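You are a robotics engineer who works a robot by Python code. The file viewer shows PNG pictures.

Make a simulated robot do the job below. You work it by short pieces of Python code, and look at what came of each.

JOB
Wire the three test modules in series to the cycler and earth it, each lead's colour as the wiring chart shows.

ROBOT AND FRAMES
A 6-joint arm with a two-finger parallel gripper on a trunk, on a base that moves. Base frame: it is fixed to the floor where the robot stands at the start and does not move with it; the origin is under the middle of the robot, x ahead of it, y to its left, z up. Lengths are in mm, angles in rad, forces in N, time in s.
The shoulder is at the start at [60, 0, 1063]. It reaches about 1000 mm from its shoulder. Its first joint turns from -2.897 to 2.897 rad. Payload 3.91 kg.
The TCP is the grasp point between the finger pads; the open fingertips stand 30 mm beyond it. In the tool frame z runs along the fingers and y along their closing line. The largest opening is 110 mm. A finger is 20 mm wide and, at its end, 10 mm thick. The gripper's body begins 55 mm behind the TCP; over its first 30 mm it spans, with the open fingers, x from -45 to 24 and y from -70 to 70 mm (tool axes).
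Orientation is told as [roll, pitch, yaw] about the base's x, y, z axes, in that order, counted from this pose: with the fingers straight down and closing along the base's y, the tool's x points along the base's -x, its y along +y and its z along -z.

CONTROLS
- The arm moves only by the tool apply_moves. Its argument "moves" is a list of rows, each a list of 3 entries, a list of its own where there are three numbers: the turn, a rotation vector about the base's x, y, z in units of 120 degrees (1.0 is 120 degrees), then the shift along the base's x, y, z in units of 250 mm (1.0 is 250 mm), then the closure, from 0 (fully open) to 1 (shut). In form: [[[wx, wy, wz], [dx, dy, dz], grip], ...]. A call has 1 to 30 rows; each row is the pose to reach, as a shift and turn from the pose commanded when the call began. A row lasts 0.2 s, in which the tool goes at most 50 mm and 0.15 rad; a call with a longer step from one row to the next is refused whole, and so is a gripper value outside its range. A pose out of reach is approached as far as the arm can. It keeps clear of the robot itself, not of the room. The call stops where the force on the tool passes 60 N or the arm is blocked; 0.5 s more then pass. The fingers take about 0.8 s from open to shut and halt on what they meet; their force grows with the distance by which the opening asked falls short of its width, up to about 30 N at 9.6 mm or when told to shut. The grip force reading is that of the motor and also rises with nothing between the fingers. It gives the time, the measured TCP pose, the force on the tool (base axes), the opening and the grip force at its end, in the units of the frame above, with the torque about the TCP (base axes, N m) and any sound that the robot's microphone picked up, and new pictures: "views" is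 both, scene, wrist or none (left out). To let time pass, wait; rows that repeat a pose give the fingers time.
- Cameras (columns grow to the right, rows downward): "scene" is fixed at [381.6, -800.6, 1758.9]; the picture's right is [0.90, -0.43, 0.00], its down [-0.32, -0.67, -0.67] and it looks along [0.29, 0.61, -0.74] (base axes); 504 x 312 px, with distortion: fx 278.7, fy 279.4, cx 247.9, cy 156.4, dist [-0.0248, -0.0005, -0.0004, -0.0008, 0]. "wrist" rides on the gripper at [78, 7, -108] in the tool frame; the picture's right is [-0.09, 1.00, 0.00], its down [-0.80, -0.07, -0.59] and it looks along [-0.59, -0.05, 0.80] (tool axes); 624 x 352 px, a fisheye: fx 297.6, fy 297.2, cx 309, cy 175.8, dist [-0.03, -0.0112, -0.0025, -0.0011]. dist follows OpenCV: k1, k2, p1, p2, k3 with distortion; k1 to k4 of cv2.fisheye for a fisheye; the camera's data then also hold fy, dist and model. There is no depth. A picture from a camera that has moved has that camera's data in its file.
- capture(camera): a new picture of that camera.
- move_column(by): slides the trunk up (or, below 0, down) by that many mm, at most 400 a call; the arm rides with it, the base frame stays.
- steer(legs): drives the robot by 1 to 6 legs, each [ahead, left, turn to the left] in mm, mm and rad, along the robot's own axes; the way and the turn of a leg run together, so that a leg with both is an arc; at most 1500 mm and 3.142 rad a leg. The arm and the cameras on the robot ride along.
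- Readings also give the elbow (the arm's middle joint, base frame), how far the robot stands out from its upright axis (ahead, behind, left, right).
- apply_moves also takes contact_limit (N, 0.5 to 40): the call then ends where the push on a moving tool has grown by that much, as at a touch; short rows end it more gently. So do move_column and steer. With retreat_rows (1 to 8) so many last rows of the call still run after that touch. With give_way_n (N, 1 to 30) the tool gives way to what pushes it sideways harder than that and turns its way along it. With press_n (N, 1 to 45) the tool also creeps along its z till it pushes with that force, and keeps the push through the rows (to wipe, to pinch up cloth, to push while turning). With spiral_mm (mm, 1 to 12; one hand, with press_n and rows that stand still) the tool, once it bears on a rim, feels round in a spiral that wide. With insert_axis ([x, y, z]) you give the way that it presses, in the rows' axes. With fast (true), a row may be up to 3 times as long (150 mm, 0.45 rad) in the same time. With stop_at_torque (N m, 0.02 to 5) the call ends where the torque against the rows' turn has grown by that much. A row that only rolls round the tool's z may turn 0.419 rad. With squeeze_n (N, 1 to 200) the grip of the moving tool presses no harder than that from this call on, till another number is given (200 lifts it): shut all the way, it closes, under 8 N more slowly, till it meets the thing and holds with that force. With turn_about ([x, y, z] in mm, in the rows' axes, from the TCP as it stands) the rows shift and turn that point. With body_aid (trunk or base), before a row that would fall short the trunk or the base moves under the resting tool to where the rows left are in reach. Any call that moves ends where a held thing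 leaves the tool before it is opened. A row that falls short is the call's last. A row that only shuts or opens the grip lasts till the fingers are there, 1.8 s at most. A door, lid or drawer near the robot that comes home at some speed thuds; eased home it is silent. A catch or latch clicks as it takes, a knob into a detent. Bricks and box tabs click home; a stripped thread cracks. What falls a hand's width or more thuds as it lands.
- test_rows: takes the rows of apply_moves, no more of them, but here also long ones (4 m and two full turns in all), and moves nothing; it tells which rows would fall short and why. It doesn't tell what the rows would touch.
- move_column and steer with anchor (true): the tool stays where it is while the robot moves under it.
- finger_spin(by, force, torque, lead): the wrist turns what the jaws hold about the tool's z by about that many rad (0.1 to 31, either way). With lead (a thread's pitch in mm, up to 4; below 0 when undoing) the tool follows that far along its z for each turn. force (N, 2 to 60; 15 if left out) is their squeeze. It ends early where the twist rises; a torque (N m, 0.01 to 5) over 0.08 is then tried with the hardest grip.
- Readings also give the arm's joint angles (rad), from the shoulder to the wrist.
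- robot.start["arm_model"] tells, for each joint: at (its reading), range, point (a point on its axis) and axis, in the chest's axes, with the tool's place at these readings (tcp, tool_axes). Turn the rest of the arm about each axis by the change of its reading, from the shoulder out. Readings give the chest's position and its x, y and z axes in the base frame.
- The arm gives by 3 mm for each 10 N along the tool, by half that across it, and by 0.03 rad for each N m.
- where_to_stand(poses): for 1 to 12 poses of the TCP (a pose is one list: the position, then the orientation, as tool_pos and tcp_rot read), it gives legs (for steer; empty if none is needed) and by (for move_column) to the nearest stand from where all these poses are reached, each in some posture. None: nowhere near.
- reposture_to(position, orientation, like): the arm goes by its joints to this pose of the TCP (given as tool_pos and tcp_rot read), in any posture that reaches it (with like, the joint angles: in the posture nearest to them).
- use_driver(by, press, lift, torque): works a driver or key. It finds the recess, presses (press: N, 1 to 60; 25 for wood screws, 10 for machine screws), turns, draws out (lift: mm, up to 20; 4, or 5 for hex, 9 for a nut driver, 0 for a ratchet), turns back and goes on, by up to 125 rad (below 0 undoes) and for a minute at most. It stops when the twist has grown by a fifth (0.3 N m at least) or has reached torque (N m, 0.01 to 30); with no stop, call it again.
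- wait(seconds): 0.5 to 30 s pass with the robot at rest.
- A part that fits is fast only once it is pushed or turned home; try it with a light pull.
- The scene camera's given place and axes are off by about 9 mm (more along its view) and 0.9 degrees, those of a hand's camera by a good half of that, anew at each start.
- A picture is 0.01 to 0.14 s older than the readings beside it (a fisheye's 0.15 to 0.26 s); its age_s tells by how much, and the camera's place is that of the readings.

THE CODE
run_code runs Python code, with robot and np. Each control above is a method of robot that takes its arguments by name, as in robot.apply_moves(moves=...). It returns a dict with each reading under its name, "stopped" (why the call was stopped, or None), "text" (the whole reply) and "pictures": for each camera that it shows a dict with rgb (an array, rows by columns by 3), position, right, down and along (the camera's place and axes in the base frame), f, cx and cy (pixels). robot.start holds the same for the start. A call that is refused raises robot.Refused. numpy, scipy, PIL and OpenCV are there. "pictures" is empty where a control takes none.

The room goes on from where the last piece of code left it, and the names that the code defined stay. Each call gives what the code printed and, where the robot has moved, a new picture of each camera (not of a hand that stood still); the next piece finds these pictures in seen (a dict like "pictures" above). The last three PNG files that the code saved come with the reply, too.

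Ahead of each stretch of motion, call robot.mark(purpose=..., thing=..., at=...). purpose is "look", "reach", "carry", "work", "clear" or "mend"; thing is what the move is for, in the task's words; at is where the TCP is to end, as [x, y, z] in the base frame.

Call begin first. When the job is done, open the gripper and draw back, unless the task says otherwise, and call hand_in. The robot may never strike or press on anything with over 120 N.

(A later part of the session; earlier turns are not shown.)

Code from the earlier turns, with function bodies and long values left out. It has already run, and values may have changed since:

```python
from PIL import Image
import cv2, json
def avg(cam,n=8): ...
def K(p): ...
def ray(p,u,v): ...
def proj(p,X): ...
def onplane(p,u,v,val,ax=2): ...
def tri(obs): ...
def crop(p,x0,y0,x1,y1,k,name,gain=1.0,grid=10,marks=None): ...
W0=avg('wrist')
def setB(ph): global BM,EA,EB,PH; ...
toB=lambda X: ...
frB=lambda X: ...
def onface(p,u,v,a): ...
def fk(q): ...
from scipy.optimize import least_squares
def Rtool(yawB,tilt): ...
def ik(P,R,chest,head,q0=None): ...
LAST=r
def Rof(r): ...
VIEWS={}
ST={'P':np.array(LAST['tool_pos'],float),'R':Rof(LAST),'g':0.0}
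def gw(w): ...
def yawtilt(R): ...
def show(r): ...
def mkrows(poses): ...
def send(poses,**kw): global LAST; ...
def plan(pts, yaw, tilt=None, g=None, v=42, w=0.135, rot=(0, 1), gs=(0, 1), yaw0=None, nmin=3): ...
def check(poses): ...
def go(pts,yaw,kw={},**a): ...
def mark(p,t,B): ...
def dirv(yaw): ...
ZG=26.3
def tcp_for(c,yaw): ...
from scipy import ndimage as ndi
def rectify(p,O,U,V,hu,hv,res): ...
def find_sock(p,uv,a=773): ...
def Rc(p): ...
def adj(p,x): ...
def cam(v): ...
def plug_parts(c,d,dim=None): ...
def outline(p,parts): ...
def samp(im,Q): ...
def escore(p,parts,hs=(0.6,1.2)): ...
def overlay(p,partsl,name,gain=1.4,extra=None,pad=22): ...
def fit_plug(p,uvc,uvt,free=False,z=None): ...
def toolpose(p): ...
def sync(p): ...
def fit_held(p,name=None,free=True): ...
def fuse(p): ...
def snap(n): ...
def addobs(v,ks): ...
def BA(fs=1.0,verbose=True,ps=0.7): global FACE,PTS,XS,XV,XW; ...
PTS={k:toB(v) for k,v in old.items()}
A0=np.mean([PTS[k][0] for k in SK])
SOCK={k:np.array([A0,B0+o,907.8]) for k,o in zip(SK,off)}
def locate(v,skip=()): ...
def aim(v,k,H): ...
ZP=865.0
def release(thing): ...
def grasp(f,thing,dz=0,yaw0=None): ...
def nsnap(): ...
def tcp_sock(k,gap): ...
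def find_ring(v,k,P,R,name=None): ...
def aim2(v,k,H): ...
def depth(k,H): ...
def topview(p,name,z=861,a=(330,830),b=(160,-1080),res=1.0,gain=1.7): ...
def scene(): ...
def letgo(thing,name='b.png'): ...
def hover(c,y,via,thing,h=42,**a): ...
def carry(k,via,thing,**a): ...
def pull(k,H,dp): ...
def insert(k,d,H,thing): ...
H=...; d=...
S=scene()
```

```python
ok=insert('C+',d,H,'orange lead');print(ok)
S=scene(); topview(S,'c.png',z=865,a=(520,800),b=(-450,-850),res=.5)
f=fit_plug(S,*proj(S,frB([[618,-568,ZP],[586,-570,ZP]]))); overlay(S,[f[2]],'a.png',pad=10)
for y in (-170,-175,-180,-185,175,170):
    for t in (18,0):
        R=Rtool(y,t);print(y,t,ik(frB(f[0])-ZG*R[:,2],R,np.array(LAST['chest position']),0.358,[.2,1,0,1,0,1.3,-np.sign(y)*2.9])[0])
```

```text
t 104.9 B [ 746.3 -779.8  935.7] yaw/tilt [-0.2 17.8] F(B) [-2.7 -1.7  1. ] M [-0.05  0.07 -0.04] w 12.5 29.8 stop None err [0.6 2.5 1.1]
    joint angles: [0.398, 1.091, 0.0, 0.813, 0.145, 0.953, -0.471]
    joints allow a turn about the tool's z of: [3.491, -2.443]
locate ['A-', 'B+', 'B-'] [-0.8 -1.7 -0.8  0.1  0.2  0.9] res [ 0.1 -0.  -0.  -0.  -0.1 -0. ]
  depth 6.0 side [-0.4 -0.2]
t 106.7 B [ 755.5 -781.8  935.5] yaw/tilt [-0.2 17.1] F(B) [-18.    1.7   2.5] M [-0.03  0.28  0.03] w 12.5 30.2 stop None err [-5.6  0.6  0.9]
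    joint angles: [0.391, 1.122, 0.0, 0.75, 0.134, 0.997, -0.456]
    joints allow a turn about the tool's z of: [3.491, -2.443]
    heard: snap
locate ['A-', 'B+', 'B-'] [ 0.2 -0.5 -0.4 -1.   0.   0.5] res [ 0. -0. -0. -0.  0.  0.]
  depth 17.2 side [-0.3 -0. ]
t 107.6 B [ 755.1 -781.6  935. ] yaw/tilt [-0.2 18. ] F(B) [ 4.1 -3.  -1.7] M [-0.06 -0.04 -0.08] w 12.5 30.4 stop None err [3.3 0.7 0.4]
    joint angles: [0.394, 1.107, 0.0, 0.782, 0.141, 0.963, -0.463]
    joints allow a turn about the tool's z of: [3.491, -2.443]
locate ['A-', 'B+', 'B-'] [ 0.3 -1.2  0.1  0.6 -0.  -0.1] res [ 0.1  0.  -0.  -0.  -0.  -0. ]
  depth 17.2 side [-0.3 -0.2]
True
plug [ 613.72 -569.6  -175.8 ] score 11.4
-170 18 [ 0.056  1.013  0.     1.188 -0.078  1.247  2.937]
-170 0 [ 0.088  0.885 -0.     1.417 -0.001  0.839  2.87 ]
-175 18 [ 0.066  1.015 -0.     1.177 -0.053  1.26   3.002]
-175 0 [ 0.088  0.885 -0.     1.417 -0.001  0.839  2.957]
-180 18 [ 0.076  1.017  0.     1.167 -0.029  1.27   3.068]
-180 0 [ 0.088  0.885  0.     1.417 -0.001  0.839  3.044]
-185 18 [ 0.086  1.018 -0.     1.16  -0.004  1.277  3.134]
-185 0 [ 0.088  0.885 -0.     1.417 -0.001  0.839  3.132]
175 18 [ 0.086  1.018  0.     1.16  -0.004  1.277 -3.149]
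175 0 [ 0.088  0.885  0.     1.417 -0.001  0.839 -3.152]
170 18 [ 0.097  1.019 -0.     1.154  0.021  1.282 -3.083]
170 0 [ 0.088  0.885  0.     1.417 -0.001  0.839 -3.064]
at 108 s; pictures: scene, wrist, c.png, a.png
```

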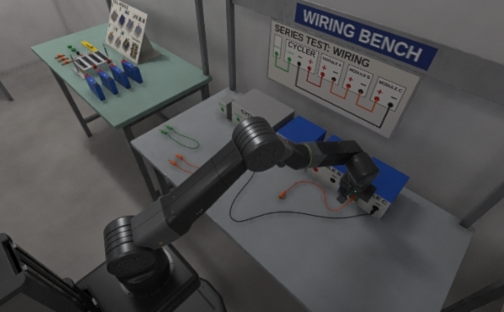

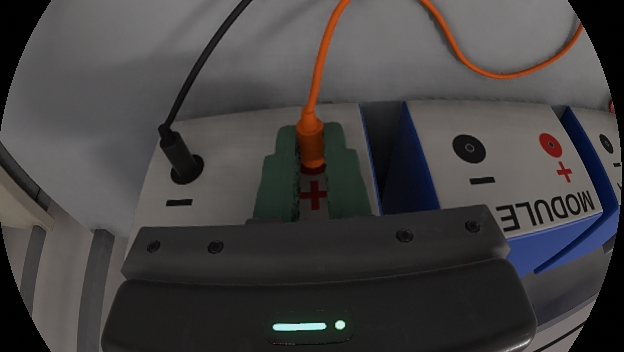

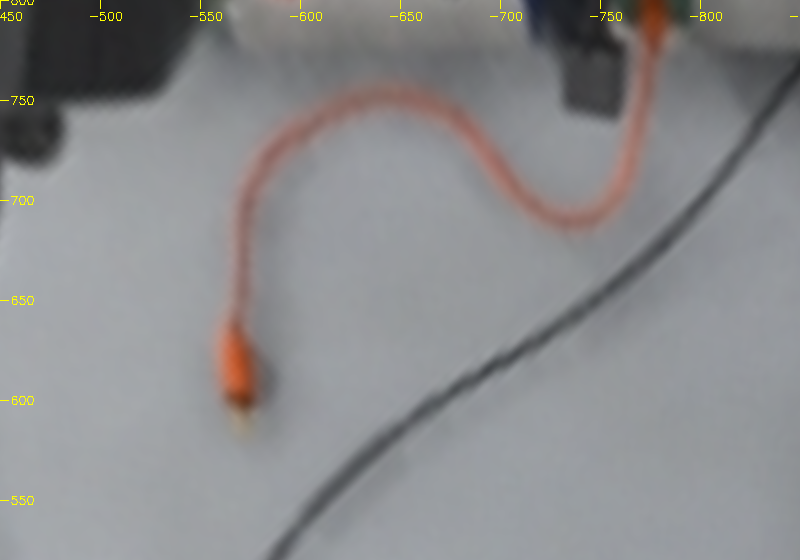

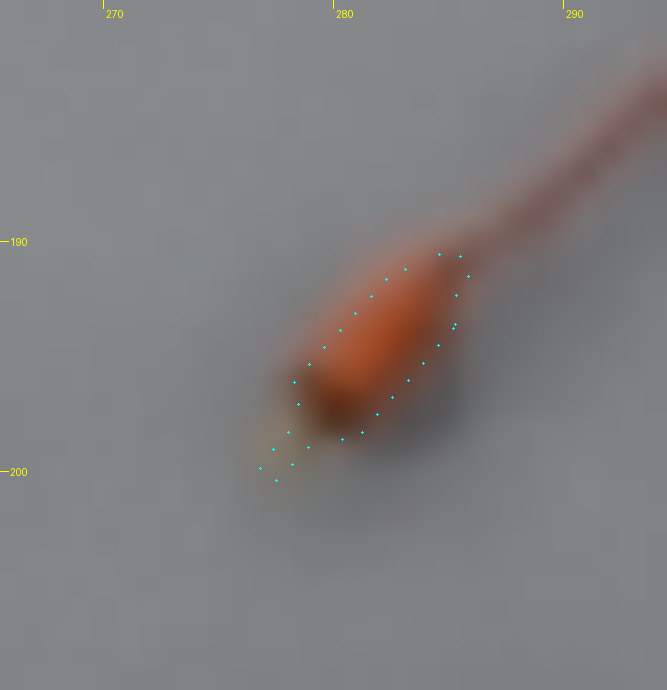

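```python
p=cam('S');P,R=W0['P'],W0['R']
im,UU,VV=rectify(p,P+R@[30,7,-80],R[:,0],R[:,2],120,130,0.3)
im=np.clip(im*2.2,0,255).astype(np.uint8)
for x in range(-80,150,20): X=int((x+90)/.3);cv2.line(im,(X,0),(X,8),(255,255,0));cv2.putText(im,str(x),(X-10,20),0,.4,(255,255,0))
for z in range(-200,50,20): Y=int((z+210)/.3);cv2.line(im,(0,Y),(8,Y),(255,255,0));cv2.putText(im,str(z),(10,Y+4),0,.4,(255,255,0))
cv2.circle(im,(int((78+90)/.3),int((-108+210)/.3)),4,(0,255,255))
Rg=Rtool(-169,18);Pg=frB(tcp_for(f[0],-169))
box=[(frB([a,-545,z])-Pg)@Rg for a,z in [(779.5,858),(779.5,970),(900,970)]];print(box)
cv2.polylines(im,[np.array([[(b[0]+90)/.3,(b[2]+210)/.3] for b in box],np.int32)],False,(255,0,0))
Image.fromarray(im).save('a.png')
```

```text
[array([161.394,   7.479, -18.78 ]), array([ 126.784,    7.479, -125.298]), array([ 239.281,   30.472, -161.851])]
at 108 s; pictures: a.png
```

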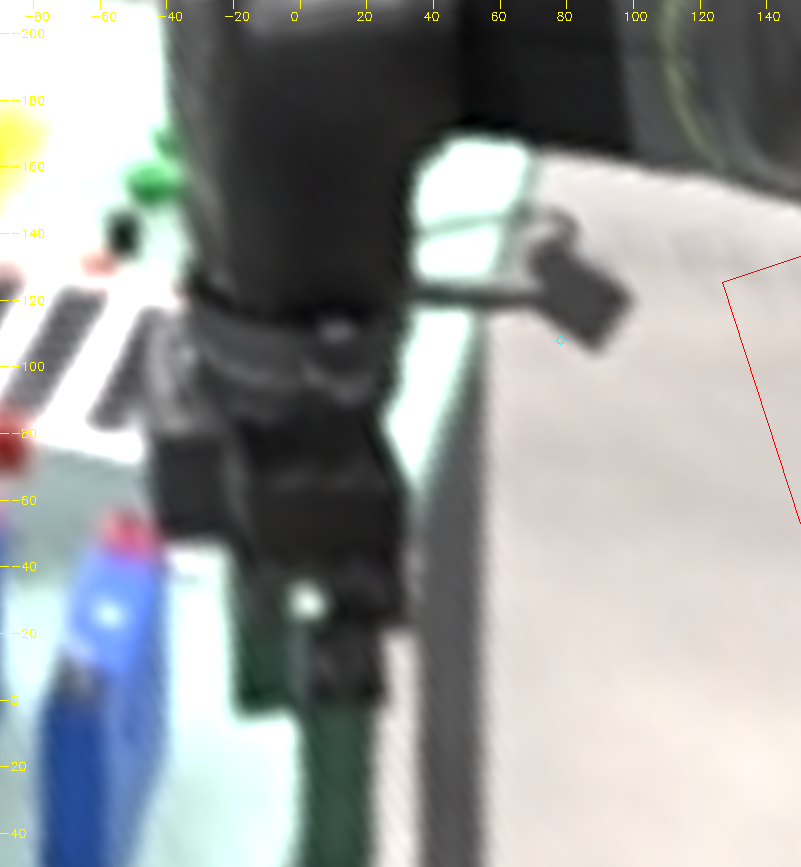

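```python
letgo('orange lead')
f,v=hover(np.array([614,-569,ZP]),-169,[[690,-770,995],[610,-600,995]],'orange lead',rot=(0.03,0.97))
```

```text
t 110.2 B [ 739.6 -780.9  966.6] yaw/tilt [ 0.2 17.9] F(B) [0.2 0.2 0. ] M [ 0.03 -0.    0.01] w 29.5 0.1 stop None err [ 1.9  1.4 -0. ]
    joint angles: [0.403, 1.038, 0.0, 0.826, 0.148, 0.993, -0.48]
    joints allow a turn about the tool's z of: [3.491, -2.443]
t 116.3 B [ 626.  -564.3  931.2] yaw/tilt [-169.    17.9] F(B) [-0.3 -0.1  0.7] M [ 0.04 -0.01  0.02] w 29.5 0.1 stop None err [ 3.1  3.  -0.8]
    joint angles: [0.052, 0.951, 0.0, 1.166, -0.08, 1.326, 2.918]
    joints allow a turn about the tool's z of: [0.0, -5.934]
sync [ 624.7 -564.3  932.2] [-168.99   17.93] d [1.8 3.  0.2] read [ 1.3  0.  -1. ]
plug [ 612.44 -567.71 -175.03] score 14.9
at 116 s; pictures: scene, wrist, b.png, a.png
```

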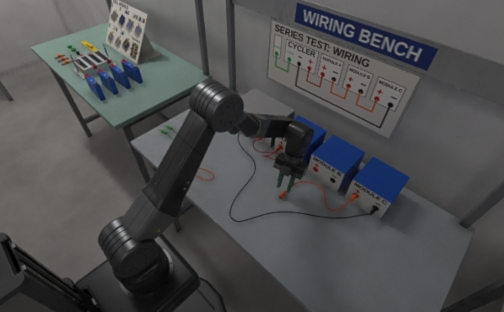

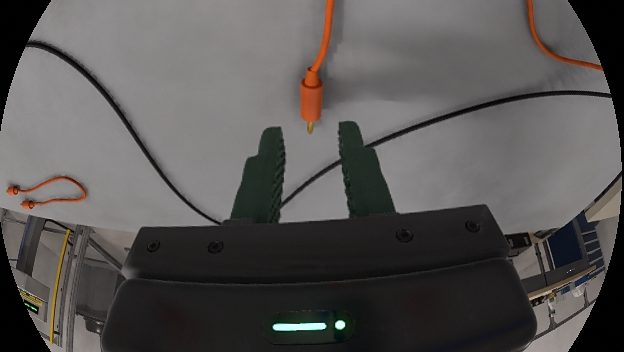

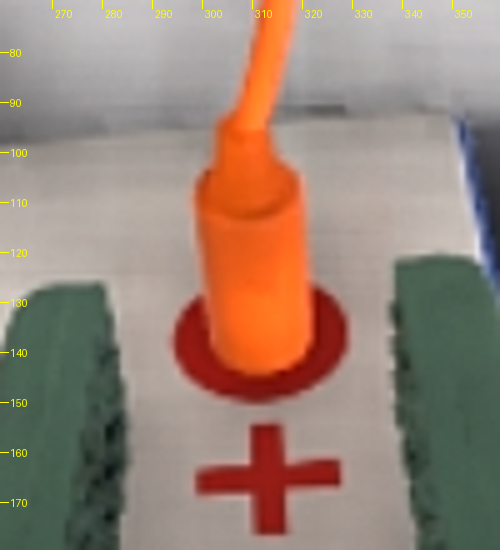

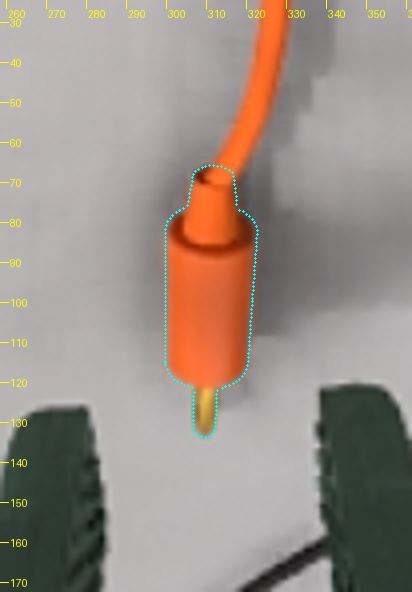

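```python
r=grasp((f[0],-170.5),'orange lead',dz=0.9); v=nsnap(); H=fit_held(VIEWS[v],'b.png')
assert 11.5<r['width']<13.5
P0=toB(ST['P'])
H,d,v=carry('B-',[P0+[-8,0,60],[520,-600,975],[525,-700,965],[660,-683,938]],'orange lead',rot=(0.06,0.78))
S=scene(); topview(S,'c.png')
```

```text
t 118.4 B [ 621.1 -567.5  891.5] yaw/tilt [-170.6   18.2] F(B) [-0.1  0.1  1.3] M [-0.    0.02  0.02] w 12.7 30.5 stop None err [-0.1 -1.3  0. ]
    joint angles: [0.061, 1.009, 0.0, 1.183, -0.077, 1.257, 2.939]
    joints allow a turn about the tool's z of: [0.0, -5.934]
held along,side,up,yaw,pitch [-1.03 -0.1  -0.43 -0.35  0.46] score 12.5 tip px [314.2 175.9]
t 124.3 B [ 722.9 -684.4  935.4] yaw/tilt [ 0.  18.2] F(B) [-0.6 -0.6 -0.4] M [0.   0.   0.02] w 12.7 30.1 stop None err [-2.1 -1.5  1. ]
    joint angles: [0.274, 0.962, 0.0, 1.091, 0.129, 0.787, -0.361]
    joints allow a turn about the tool's z of: [3.316, -2.618]
held along,side,up,yaw,pitch [-0.63 -0.   -0.81 -0.32  0.66] score 13.2 tip px [314.4 175.9]
locate ['A-'] [ 0.2 -0.8 -1.  -0.8  0.2 -0.3] res [-0. -0.]
ring off [ 0.65 -0.11] contrast 12.2 px [321.5 187.7]
tip to hole [16.93  3.7  -1.47] axis [-0.3  0.9]
at 124 s; pictures: scene, wrist, b.png, a.png, c.png
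```

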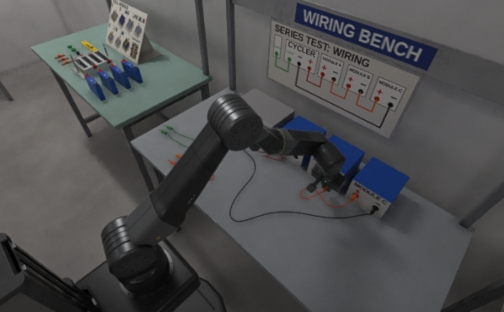

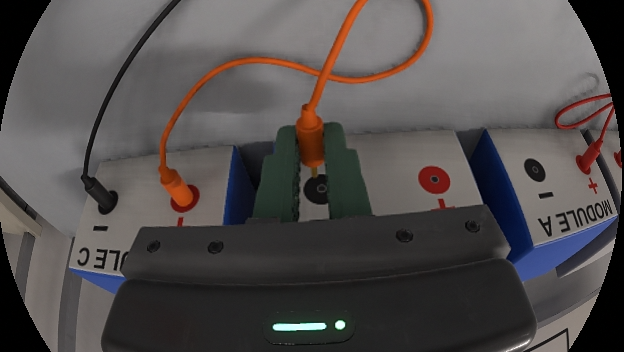

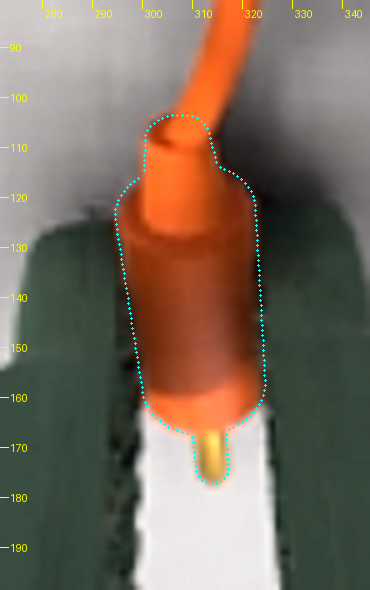

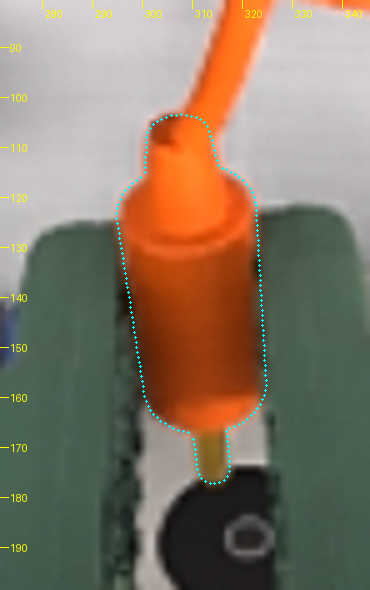

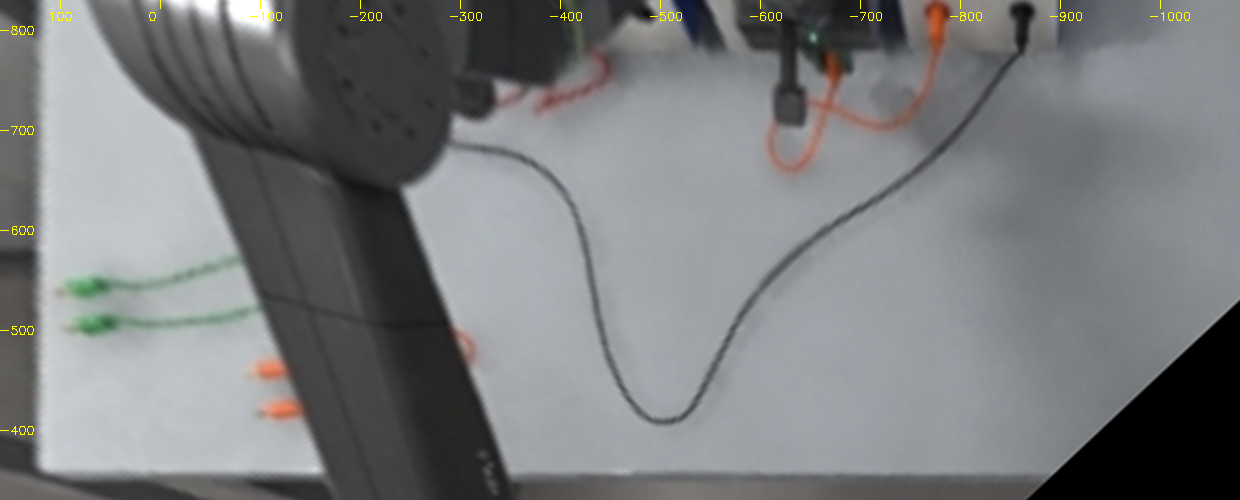

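```python
c=cam(v);uv=proj(c,frB(SOCK['B+']))[0];print(uv,find_sock(c,uv,A0))
def find_sock(p,uv,a=779.5):
    O=onface(p,*uv,a); t=np.linspace(0,2*np.pi,72,endpoint=False); rr=np.arange(7.5,15.6,.1)
    D=np.outer(np.cos(t),EB)+np.outer(np.sin(t),[0,0,1.]); X=O+D[:,None,:]*rr[None,:,None]
    g=samp(p['rgb'],proj(p,X.reshape(-1,3))).reshape(len(t),len(rr),3)@[.3,.59,.11]
    gr=ndi.gaussian_filter1d(g,4,axis=1,order=1); r=rr[gr.argmax(1)]; Q=np.stack([r*np.cos(t),r*np.sin(t)],1)
    s=least_squares(lambda x:np.hypot(*(Q-x[:2]).T)-x[2],[0,0,11.7],loss='cauchy',f_scale=.2)
    good=np.mean((abs(s.fun)<.45)&(gr.max(1)>.3*np.median(gr.max(1))))
    return proj(p,O+s.x[0]*EB+[0,0,s.x[1]])[0],s.x[2],s.x[2] if good>.6 else 0
print(find_sock(c,uv,A0))
d=aim2(v,'B-',H)
```

```text
[432.009 178.073] (array([433.993, 179.174]), np.float64(12.162161818743888), np.float64(11.869986865576141))
(array([434.047, 179.164]), np.float64(12.05051892195177), np.float64(12.05051892195177))
locate ['A+', 'A-', 'B+', 'C+', 'C-'] [ 0.  -1.3 -1.1  0.2  0.2  0.5] res [-0.1 -0.   0.1  0.  -0.1 -0.  -0.1  0.   0.1 -0. ]
ring off [ 0.23 -0.23] contrast 12.3 px [321.5 187.7]
tip to hole [17.11  3.71 -1.58] axis [-0.3  0.9]
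at 124 s; pictures: none, as the robot has not moved
```

```python
ok=insert('B-',d,H,'orange lead');print(ok)
```

```text
t 126.3 B [ 747.5 -681.2  933.4] yaw/tilt [-0.1 16. ] F(B) [-3.3 -0.   0.5] M [0.   0.09 0.01] w 12.7 30.1 stop None err [-0.3  1.4 -0.4]
    joint angles: [0.253, 1.018, 0.0, 0.976, 0.094, 0.876, -0.312]
    joints allow a turn about the tool's z of: [3.316, -2.618]
locate ['A+', 'A-', 'B+', 'C+', 'C-'] [-0.3 -1.5  0.5  1.  -0.   0.7] res [ 0.  -0.   0.1 -0.  -0.1  0.1 -0.1  0.   0.1 -0. ]
  depth 6.3 side [-0.2 -0. ]
t 128.1 B [ 758.7 -680.5  934.8] yaw/tilt [-0.1 15.5] F(B) [-15.9   0.    1.5] M [-0.03  0.28  0.02] w 12.7 29.9 stop None err [-4.5  2.1  1. ]
    joint angles: [0.248, 1.047, 0.0, 0.916, 0.087, 0.92, -0.3]
    joints allow a turn about the tool's z of: [3.316, -2.618]
    heard: snap
locate ['A+', 'A-', 'B+', 'C+', 'C-'] [ 0.3 -1.5 -0.1  0.3 -0.   0.1] res [-0.  -0.1  0.   0.1 -0.   0.  -0.  -0.   0.   0. ]
  depth 17.4 side [-0.1  0. ]
t 128.9 B [ 758.3 -680.4  934.4] yaw/tilt [-0.  16.2] F(B) [ 1.5 -0.8  1.7] M [ 0.    0.   -0.01] w 12.7 29.8 stop None err [3.5 2.3 0.6]
    joint angles: [0.25, 1.035, 0.0, 0.941, 0.091, 0.892, -0.304]
    joints allow a turn about the tool's z of: [3.316, -2.618]
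locate ['A+', 'A-', 'B+', 'C+', 'C-'] [ 0.3 -1.7  0.1  0.4 -0.   0.3] res [-0.  -0.1  0.1  0.  -0.   0.  -0.  -0.   0.1  0. ]
  depth 17.4 side [-0.1 -0.1]
True
at 129 s; pictures: scene, wrist
```

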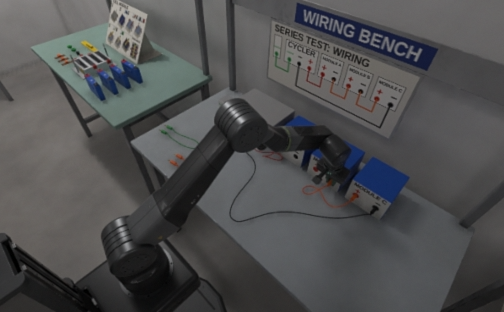

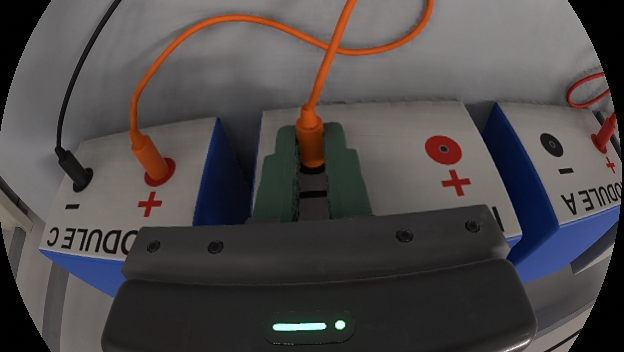

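```python
r=send([(ST['P']-1.0*EA,ST['R'],1.0)]); dp,_=depth('B-',H); assert dp>16.7
def pull(k,H,dp):
    back=(-toB(LAST['ft_force'])[0]+5)/2.35; P0=toB(ST['P'])
    r=send([(frB(P0-[back*s,0,0]),ST['R'],1.0) for s in (.4,.8,1)])
    dp2,v=depth(k,H)
    return dp2>dp-0.7
letgo('orange lead')
f,v=hover(np.array([457,-112,ZP]),96,[[690,-665,1000],[560,-380,1000],[462,-125,985]],'second orange lead',rot=(0.05,0.95))
```

```text
t 129.2 B [ 758.2 -680.3  934.3] yaw/tilt [-0.2 16.4] F(B) [ 4.6 -1.9 -0.8] M [-0.06 -0.06 -0.05] w 12.7 30.3 stop None err [4.4 2.3 0.5]
    joint angles: [0.25, 1.033, 0.0, 0.944, 0.093, 0.887, -0.307]
    joints allow a turn about the tool's z of: [3.316, -2.618]
locate ['A+', 'A-', 'B+', 'C+', 'C-'] [ 0.1 -1.8  0.1  1.3 -0.   2. ] res [ 0.  -0.1  0.1  0.  -0.1  0.  -0.  -0.   0.1  0. ]
  depth 17.4 side [-0.1 -0.1]
t 132.0 B [ 741.7 -680.7  968. ] yaw/tilt [-0.1 16.4] F(B) [0.5 0.5 0.1] M [ 0.04 -0.01  0.03] w 28.4 0.0 stop None err [1.9 1.9 2.2]
    joint angles: [0.255, 0.958, 0.0, 0.993, 0.093, 0.915, -0.309]
    joints allow a turn about the tool's z of: [3.316, -2.618]
t 137.1 B [ 460.3 -117.7  934. ] yaw/tilt [95.6 17.8] F(B) [0.3 0.2 0.2] M [ 0.01 -0.   -0.03] w 28.4 0.0 stop None err [2.3 3.4 2. ]
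    joint angles: [-0.75, 0.705, 0.0, 1.585, 0.391, 0.698, -1.211]
    joints allow a turn about the tool's z of: [4.189, -1.745]
sync [ 460.2 -118.5  934.2] [95.63 17.84] d [2.2 2.6 2.1] read [ 0.1  0.8 -0.2]
plug [ 458.55 -116.82  100.23] score 16.6
at 137 s; pictures: scene, wrist, b.png, a.png
```

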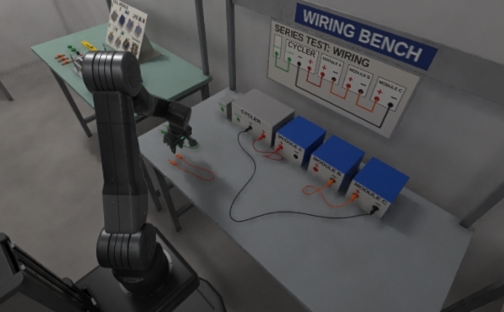

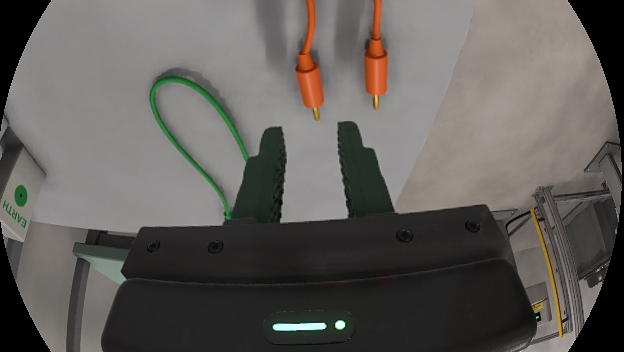

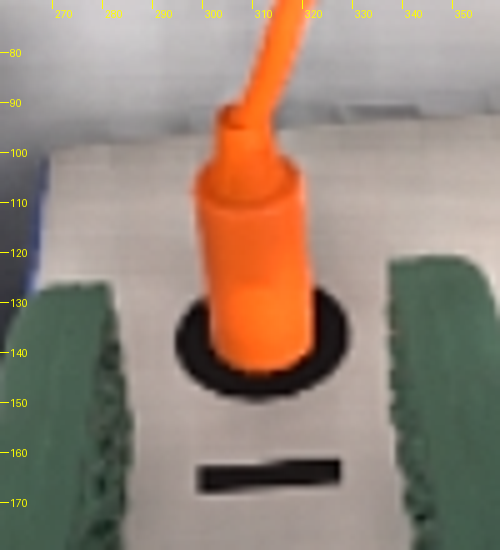

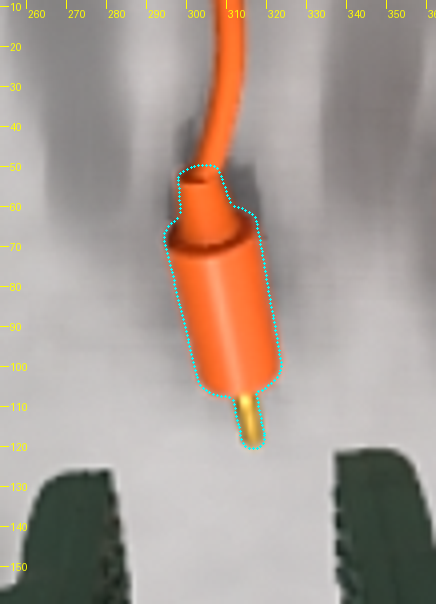

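```python
r=grasp(f,'second orange lead',dz=0.9); v=nsnap(); H=fit_held(VIEWS[v])
assert 11.5<r['width']<13.5
P0=toB(ST['P'])
H,d,v=carry('B+',[P0+[5,-5,70],[540,-380,1000],[630,-590,985],[700,-603,945]],'second orange lead',rot=(0.08,0.7),v=40)
S=scene(); topview(S,'c.png')
```

```text
t 139.0 B [ 461.2 -126.4  891.9] yaw/tilt [100.2  18.3] F(B) [ 1.5 -0.5  5. ] M [ 0.01 -0.04  0.  ] w 12.6 30.2 stop None err [ 1.1 -0.7  0.4]
    joint angles: [-0.724, 0.789, 0.0, 1.588, 0.463, 0.649, -1.389]
    joints allow a turn about the tool's z of: [4.363, -1.571]
held along,side,up,yaw,pitch [ 2.35 -0.21 -1.34 -0.16 -1.31] score 13.9 tip px [314.5 176.6]
t 144.8 B [ 724.3 -602.   932. ] yaw/tilt [-0.1 17.9] F(B) [0.6 0.2 0.4] M [-0.    0.05  0.01] w 12.6 30.1 stop None err [-0.6  0.9 -2.4]
    joint angles: [0.141, 0.92, 0.0, 1.197, 0.073, 0.714, -0.199]
    joints allow a turn about the tool's z of: [3.142, -2.793]
held along,side,up,yaw,pitch [ 1.67 -0.15 -0.91 -0.39 -1.67] score 11.9 tip px [314.3 176.2]
locate ['c+', 'A+', 'A-', 'B-', 'C+', 'C-'] [-0.3 -2.3  0.5 -0.2 -0.1  2.2] res [ 0.1 -0.1 -0.   0.  -0.   0.  -0.1  0.   0.  -0.   0.1  0. ]
ring off [0.05 0.22] contrast 14.6 px [318.6 190.2]
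tip to hole [14.3   1.87  1.85] axis [-0.4 -1.7]
at 145 s; pictures: scene, wrist, a.png, c.png
```

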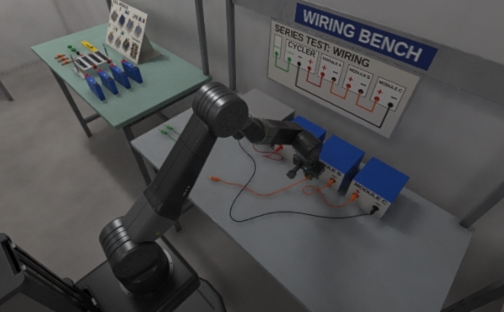

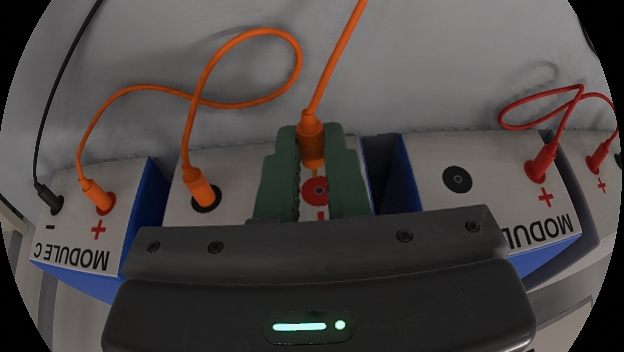

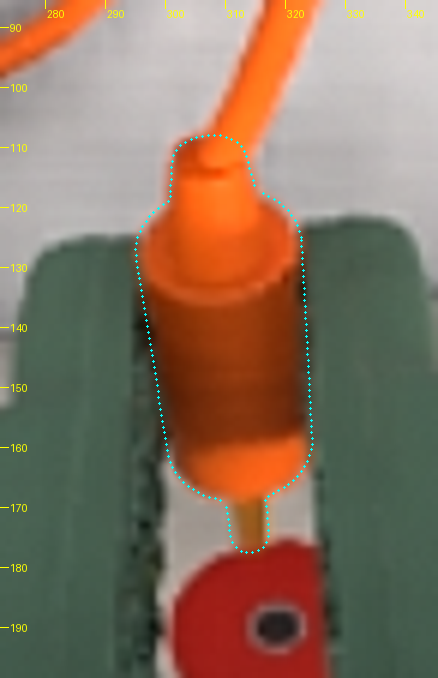

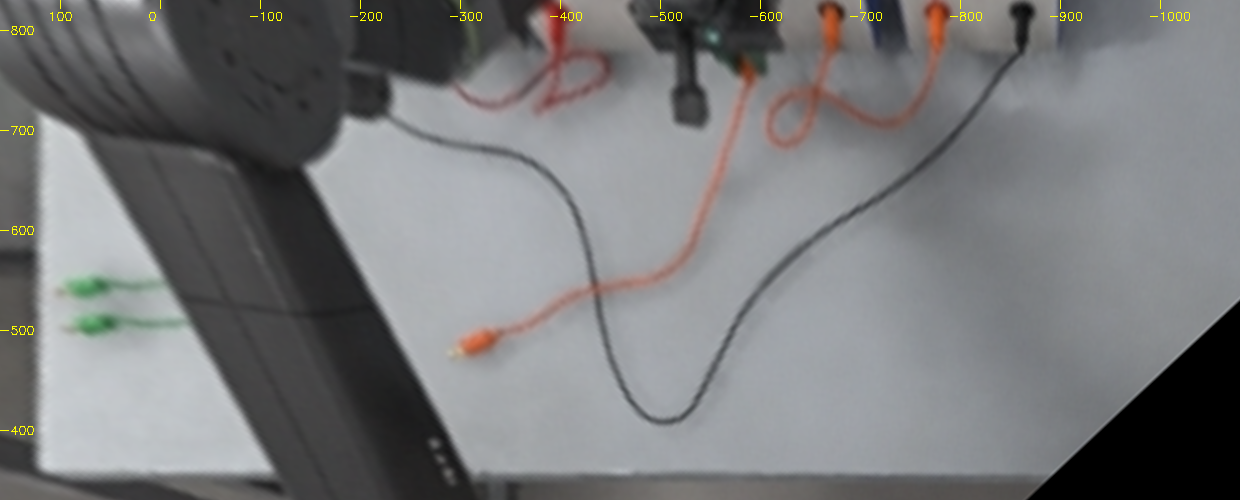

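```python
ok=insert('B+',d,H,'second orange lead');print(ok)
S=scene(); topview(S,'c.png',z=865,a=(420,800),b=(-250,-700),res=.6)
f=fit_plug(S,*proj(S,frB([[485,-318,ZP],[473,-288,ZP]]))); overlay(S,[f[2]],'a.png',pad=10)
```

```text
t 146.8 B [ 744.9 -601.2  934.9] yaw/tilt [ 0.  17.8] F(B) [-3.1  0.8 -0.5] M [0.03 0.11 0.03] w 12.6 29.4 stop None err [0.1 1.3 0.3]
    joint angles: [0.134, 0.956, 0.0, 1.114, 0.068, 0.764, -0.185]
    joints allow a turn about the tool's z of: [3.142, -2.793]
locate ['c+', 'A+', 'A-', 'B-', 'C+', 'C-'] [-1.1 -1.2  0.1  0.4  0.1  0.1] res [ 0.1 -0.  -0.   0.  -0.  -0.  -0.   0.  -0.  -0.1  0.   0.1]
  depth 5.8 side [ 0.2 -0.2]
t 148.6 B [ 755.3 -601.5  935.7] yaw/tilt [-0.1 17.2] F(B) [-15.4   0.1   3.1] M [-0.    0.16 -0.04] w 12.5 30.1 stop None err [-4.9  1.   1.1]
    joint angles: [0.131, 0.983, 0.0, 1.063, 0.063, 0.798, -0.176]
    joints allow a turn about the tool's z of: [3.142, -2.793]
    heard: snap
locate ['A+', 'A-', 'B-', 'C+', 'C-'] [ 0.2 -1.5 -0.6 -0.5  0.   1.1] res [-0.  -0.  -0.  -0.  -0.   0.1 -0.1 -0.   0.1 -0. ]
  depth 17.0 side [ 0.1 -0. ]
t 149.5 B [ 754.9 -601.4  935.2] yaw/tilt [-0.1 18.2] F(B) [ 6.6 -0.2  0. ] M [-0.03 -0.18 -0.04] w 12.5 29.7 stop None err [3.4 1.1 0.6]
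    joint angles: [0.131, 0.969, 0.0, 1.089, 0.065, 0.766, -0.18]
    joints allow a turn about the tool's z of: [3.142, -2.793]
locate ['A+', 'A-', 'B-', 'C+'] [ 0.4 -1.2 -0.9  0.6  0.   0.7] res [ 0.1  0.  -0.1 -0.  -0.   0.1  0.1 -0.1]
  depth 17.0 side [ 0.  -0.3]
True
plug [ 495.7  -340.55  113.88] score 11.9
at 149 s; pictures: scene, wrist, c.png, a.png
```

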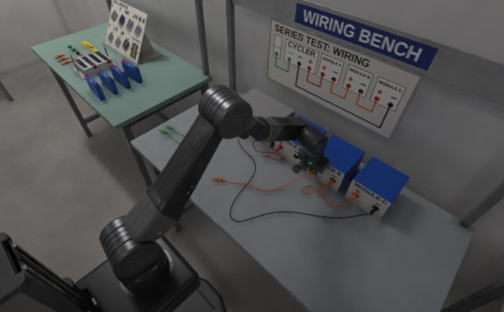

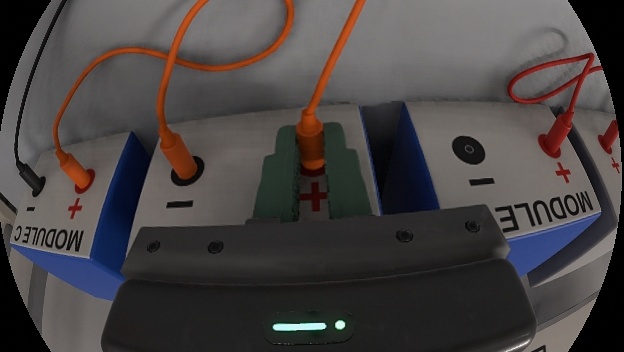

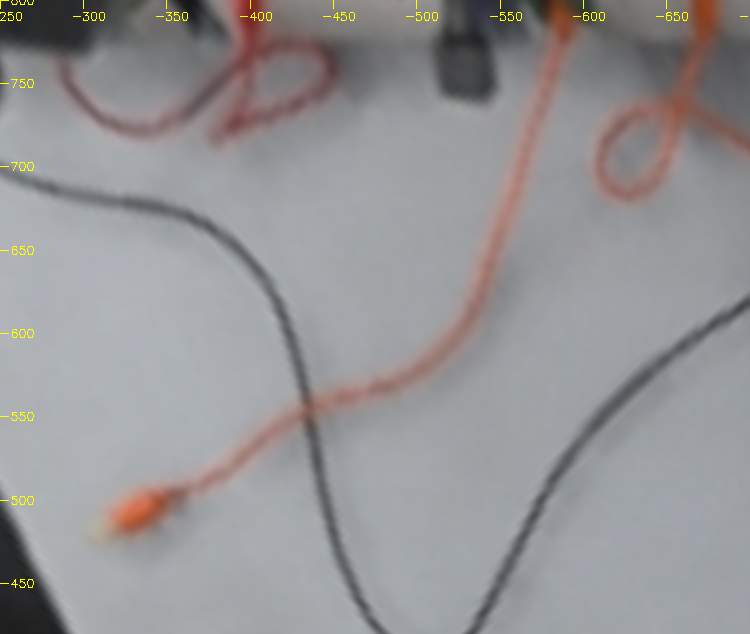

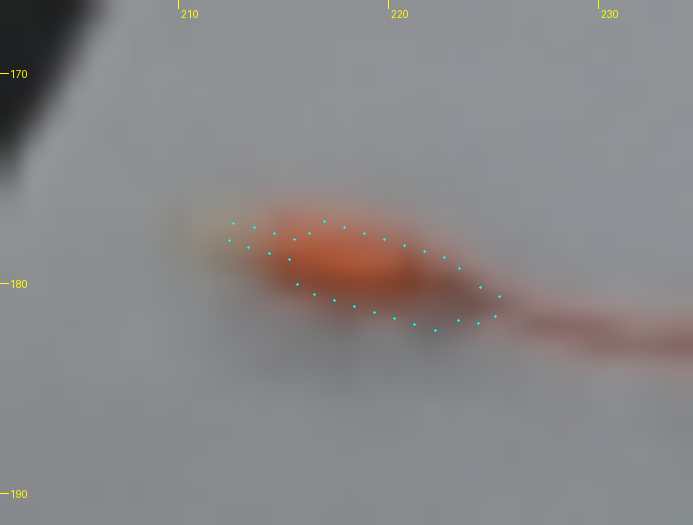

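```python
letgo('second orange lead')
f,v=hover(np.array([492,-336,ZP]),115,[[690,-590,995],[505,-355,990]],'second orange lead',rot=(0.05,0.95))
```

```text
t 151.8 B [ 739.3 -600.1  965.9] yaw/tilt [-0.1 18.2] F(B) [ 0.2  0.3 -0.1] M [-0.03 -0.01 -0.01] w 28.7 0.1 stop None err [ 1.8  2.5 -0.7]
    joint angles: [0.134, 0.899, 0.0, 1.129, 0.065, 0.799, -0.18]
    joints allow a turn about the tool's z of: [3.142, -2.793]
t 156.4 B [ 496.3 -341.9  931.6] yaw/tilt [115.1  17.9] F(B) [ 0.5  0.1 -0.3] M [ 0.02  0.   -0.04] w 28.7 0.0 stop None err [ 0.4  2.3 -0.4]
    joint angles: [-0.258, 0.672, 0.0, 1.662, 0.394, 0.908, -2.018]
    joints allow a turn about the tool's z of: [4.887, -0.873]
sync [ 496.1 -342.8  931.6] [114.98  17.92] d [ 0.3  1.5 -0.4] read [0.1 0.9 0. ]
plug [ 490.3  -331.13  120.83] score 15.3
at 156 s; pictures: scene, wrist, b.png, a.png
```

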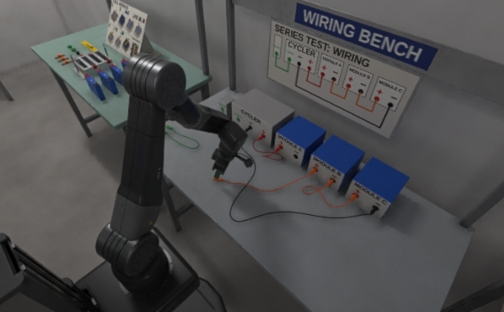

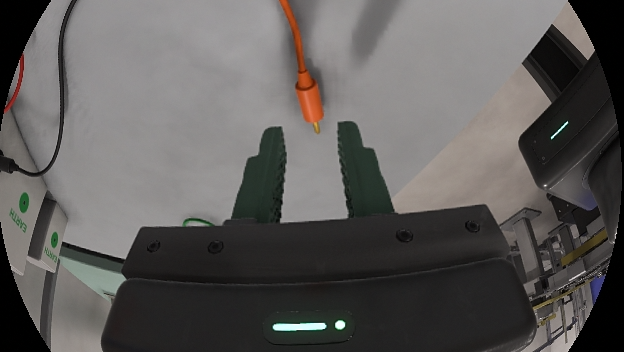

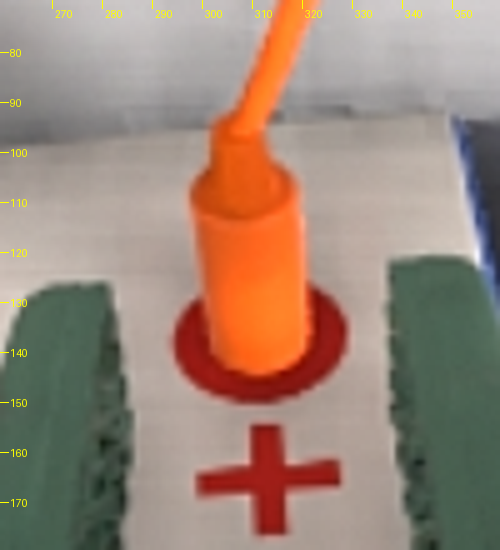

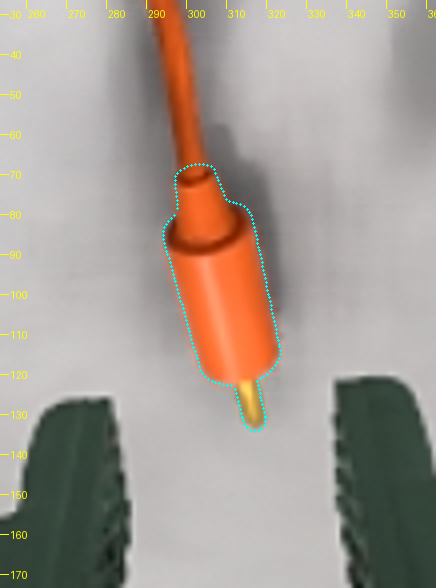

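```python
r=grasp(f,'second orange lead',dz=1.1); v=nsnap(); H=fit_held(VIEWS[v])
assert 11.5<r['width']<13.5
P0=toB(ST['P'])
H,d,v=carry('A-',[P0+[8,-8,50],[590,-420,960],[655,-503,942]],'second orange lead',rot=(0.08,0.8),v=40)
S=scene(); topview(S,'c.png')
```

```text
t 158.5 B [ 496.7 -339.7  892.4] yaw/tilt [120.8  18.2] F(B) [-0.1 -0.4  1.2] M [ 0.02 -0.02  0.06] w 12.6 29.5 stop None err [ 1.8 -0.9  0.7]
    joint angles: [-0.265, 0.766, 0.0, 1.653, 0.41, 0.855, -2.145]
    joints allow a turn about the tool's z of: [5.061, -0.873]
held along,side,up,yaw,pitch [ 0.75 -0.11 -0.69 -0.37 -1.58] score 12.3 tip px [314.3 175.7]
t 162.9 B [ 726.4 -503.   933.5] yaw/tilt [-0.2 18.1] F(B) [ 0.   0.1 -0.4] M [ 0.    0.03 -0.02] w 12.6 29.4 stop None err [ 1.5 -0.1 -0.9]
    joint angles: [-0.031, 0.894, 0.0, 1.269, -0.017, 0.66, 0.037]
    joints allow a turn about the tool's z of: [2.967, -2.967]
held along,side,up,yaw,pitch [ 1.09  0.   -0.93  0.37 -1.55] score 12.0 tip px [315.1 175.7]
locate ['c-', 'c+', 'A+', 'B+', 'B-', 'C+'] [-2.4 -2.  -0.1  0.4  0.2  0.7] res [ 0.1 -0.   0.  -0.  -0.1  0.  -0.  -0.1  0.   0.  -0.  -0. ]
ring off [-0.03  0.08] contrast 11.7 px [320.4 188.8]
tip to hole [14.69  2.49  0.92] axis [ 0.2 -1.4]
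at 163 s; pictures: scene, wrist, a.png, c.png
```

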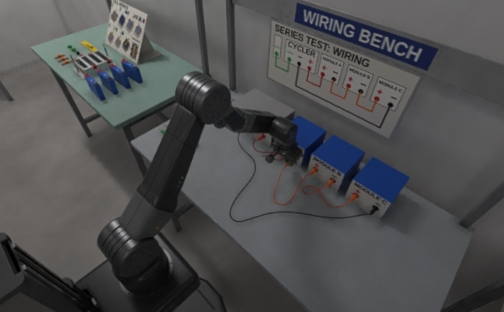

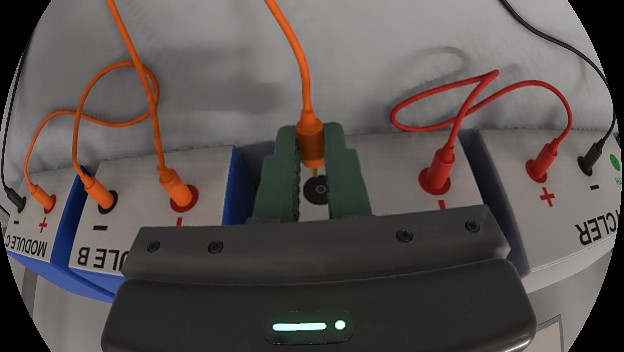

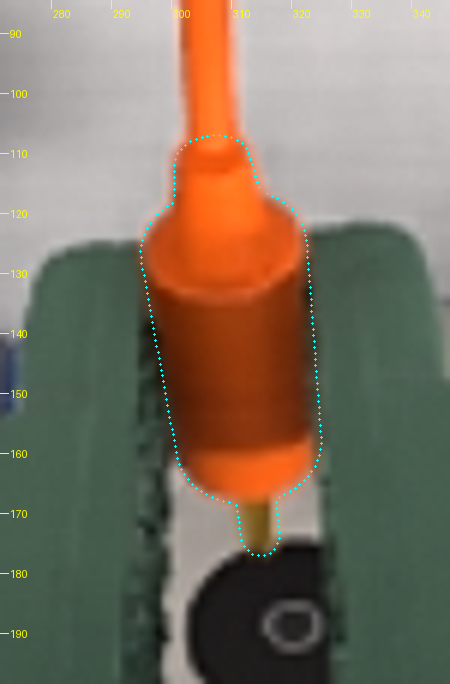

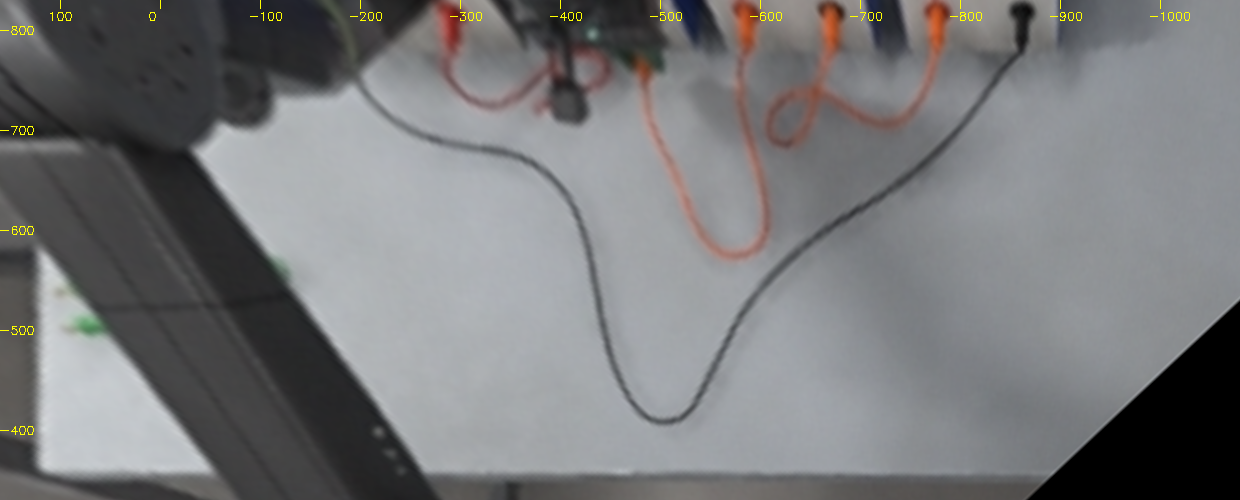

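```python
ok=insert('A-',d,H,'second orange lead');print(ok)
assert ok and toB(LAST['ft_force'])[0]>2
letgo('second orange lead')
c=PTS['g2t']-31*dirv(100.5); c[2]=ZP; print(c)
f,v=hover(c,100.5,[[690,-490,1000],[600,-200,1000],[545,50,985]],'green earth lead',rot=(0.05,0.95))
```

```text
t 165.0 B [ 747.6 -500.3  935.1] yaw/tilt [-0.3 17.8] F(B) [-2.1 -1.  -2. ] M [-0.05  0.15 -0.1 ] w 12.5 30.2 stop None err [2.3 2.5 0.8]
    joint angles: [-0.035, 0.93, 0.0, 1.189, -0.019, 0.71, 0.04]
    joints allow a turn about the tool's z of: [2.967, -2.967]
locate ['c-', 'c+', 'A+', 'B+', 'B-'] [-1.1 -1.9  0.4  0.9  0.1  1.5] res [ 0.1 -0.   0.   0.  -0.1 -0.1 -0.   0.1  0.  -0.1]
  depth 8.0 side [-0.3 -0.2]
t 166.8 B [ 756.6 -500.6  935.1] yaw/tilt [-0.4 17.3] F(B) [-17.7   1.3   0.7] M [0.03 0.32 0.  ] w 12.5 30.0 stop None err [-4.1  2.3  0.8]
    joint angles: [-0.035, 0.955, 0.0, 1.136, -0.017, 0.749, 0.038]
    joints allow a turn about the tool's z of: [2.967, -2.967]
    heard: snap
locate ['c-', 'c+', 'A+', 'B+', 'B-'] [-0.6 -2.   0.7  1.5  0.   1.4] res [ 0.1  0.   0.1 -0.1 -0.1  0.1 -0.1 -0.   0.1 -0. ]
  depth 17.3 side [-0.3 -0.1]
t 167.7 B [ 756.8 -499.9  933.2] yaw/tilt [-0.2 18.3] F(B) [ 6.2 -0.5 -3.3] M [-0.06 -0.06 -0.06] w 12.5 30.1 stop None err [ 5.7  3.  -1.1]
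    joint angles: [-0.035, 0.942, 0.0, 1.164, -0.021, 0.714, 0.042]
    joints allow a turn about the tool's z of: [2.967, -2.967]
locate ['c-', 'c+', 'A+', 'B+', 'B-'] [-0.9 -1.9  0.6  1.5  0.   1.1] res [ 0.  -0.1  0.1  0.  -0.1  0.1 -0.1 -0.   0.1 -0. ]
  depth 17.4 side [-0.3 -0.2]
True
t 170.3 B [ 739.5 -500.1  967.4] yaw/tilt [-0.2 18. ] F(B) [0.2 0.2 0.6] M [0.01 0.01 0.  ] w 28.7 0.0 stop None err [2.5 2.7 1.1]
    joint angles: [-0.033, 0.869, 0.0, 1.199, -0.009, 0.757, 0.031]
    joints allow a turn about the tool's z of: [2.967, -2.967]
[539.471  69.037 865.   ]
t 174.8 B [542.9  63.  932.9] yaw/tilt [100.4  18. ] F(B) [ 0.6 -0.1  0. ] M [-0.   -0.01  0.  ] w 28.7 0.0 stop None err [1.7 2.9 0.9]
    joint angles: [-0.871, 1.018, 0.0, 0.949, 0.291, 0.99, -1.03]
    joints allow a turn about the tool's z of: [4.014, -1.92]
sync [542.5  63.2 932.8] [100.38  17.98] d [1.4 3.1 0.8] read [ 0.3 -0.2  0.1]
plug [540.18  73.   102.43] score 16.8
at 175 s; pictures: scene, wrist, b.png, a.png
```

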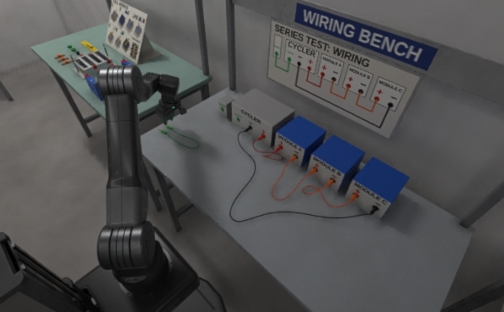

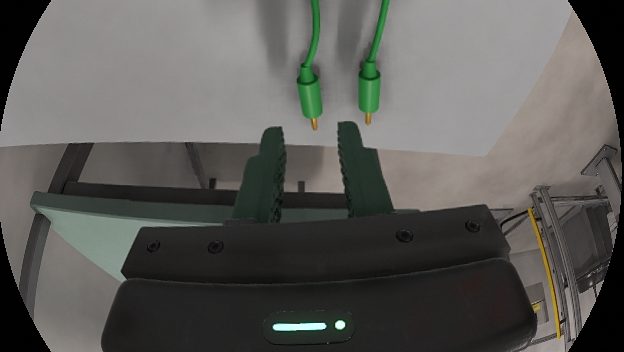

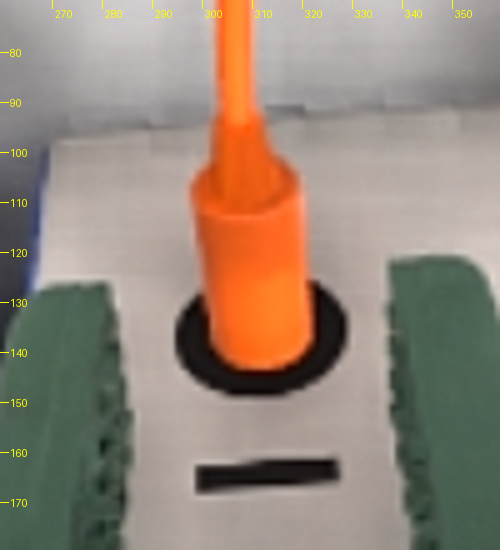

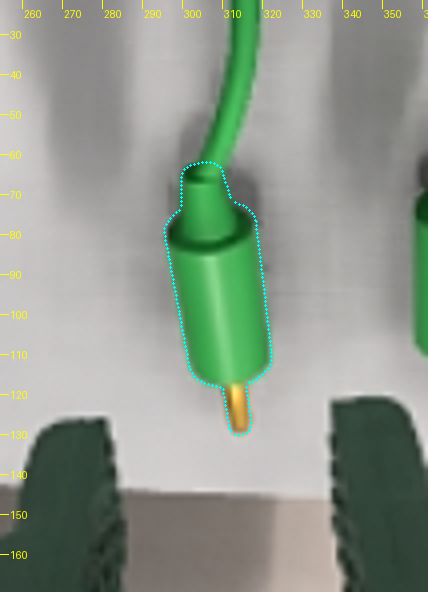

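```python
r=grasp(f,'green earth lead',dz=1.1); v=nsnap(); H=fit_held(VIEWS[v])
assert 11.5<r['width']<13.5
P0=toB(ST['P'])
H,d,v=carry('cE',[P0+[5,-5,55],[615,-40,960],[655,-163,942]],'green earth lead',rot=(0.08,0.8),v=40)
S=scene(); topview(S,'c.png')
```

```text
t 176.7 B [542.6  64.  891.6] yaw/tilt [102.5  17.8] F(B) [ 1.6 -0.1  2.7] M [-0.02 -0.12  0.03] w 12.6 29.7 stop None err [ 0.5 -0.3 -0.1]
    joint angles: [-0.867, 1.082, 0.0, 0.942, 0.309, 0.948, -1.089]
    joints allow a turn about the tool's z of: [4.014, -1.92]
held along,side,up,yaw,pitch [ 0.38 -0.28 -0.91  0.4  -0.41] score 10.9 tip px [314.7 176. ]
t 180.7 B [ 726.9 -163.2  934.9] yaw/tilt [ 0.4 17.9] F(B) [-0.8 -0.4 -0.3] M [-0.03  0.02 -0.03] w 12.6 30.0 stop None err [ 2.  -0.3  0.5]
    joint angles: [-0.567, 1.016, 0.0, 1.045, -0.223, 0.822, 0.682]
    joints allow a turn about the tool's z of: [2.269, -3.665]
held along,side,up,yaw,pitch [ 0.05 -0.21 -0.63 -0.04 -0.87] score 12.4 tip px [314.4 175.7]
locate ['E', 'c-', 'c+', 'A+'] [-3.7 -1.4 -0.2 -0.4  0.2  0.8] res [ 0.  -0.1 -0.1  0.2 -0.1  0.   0.1 -0.1]
ring off [ 0.04 -0.  ] contrast 13.9 px [318.9 188.9]
tip to hole [16.37  2.1  -0.24] axis [ 0.3 -0.9]
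at 181 s; pictures: scene, wrist, a.png, c.png
```

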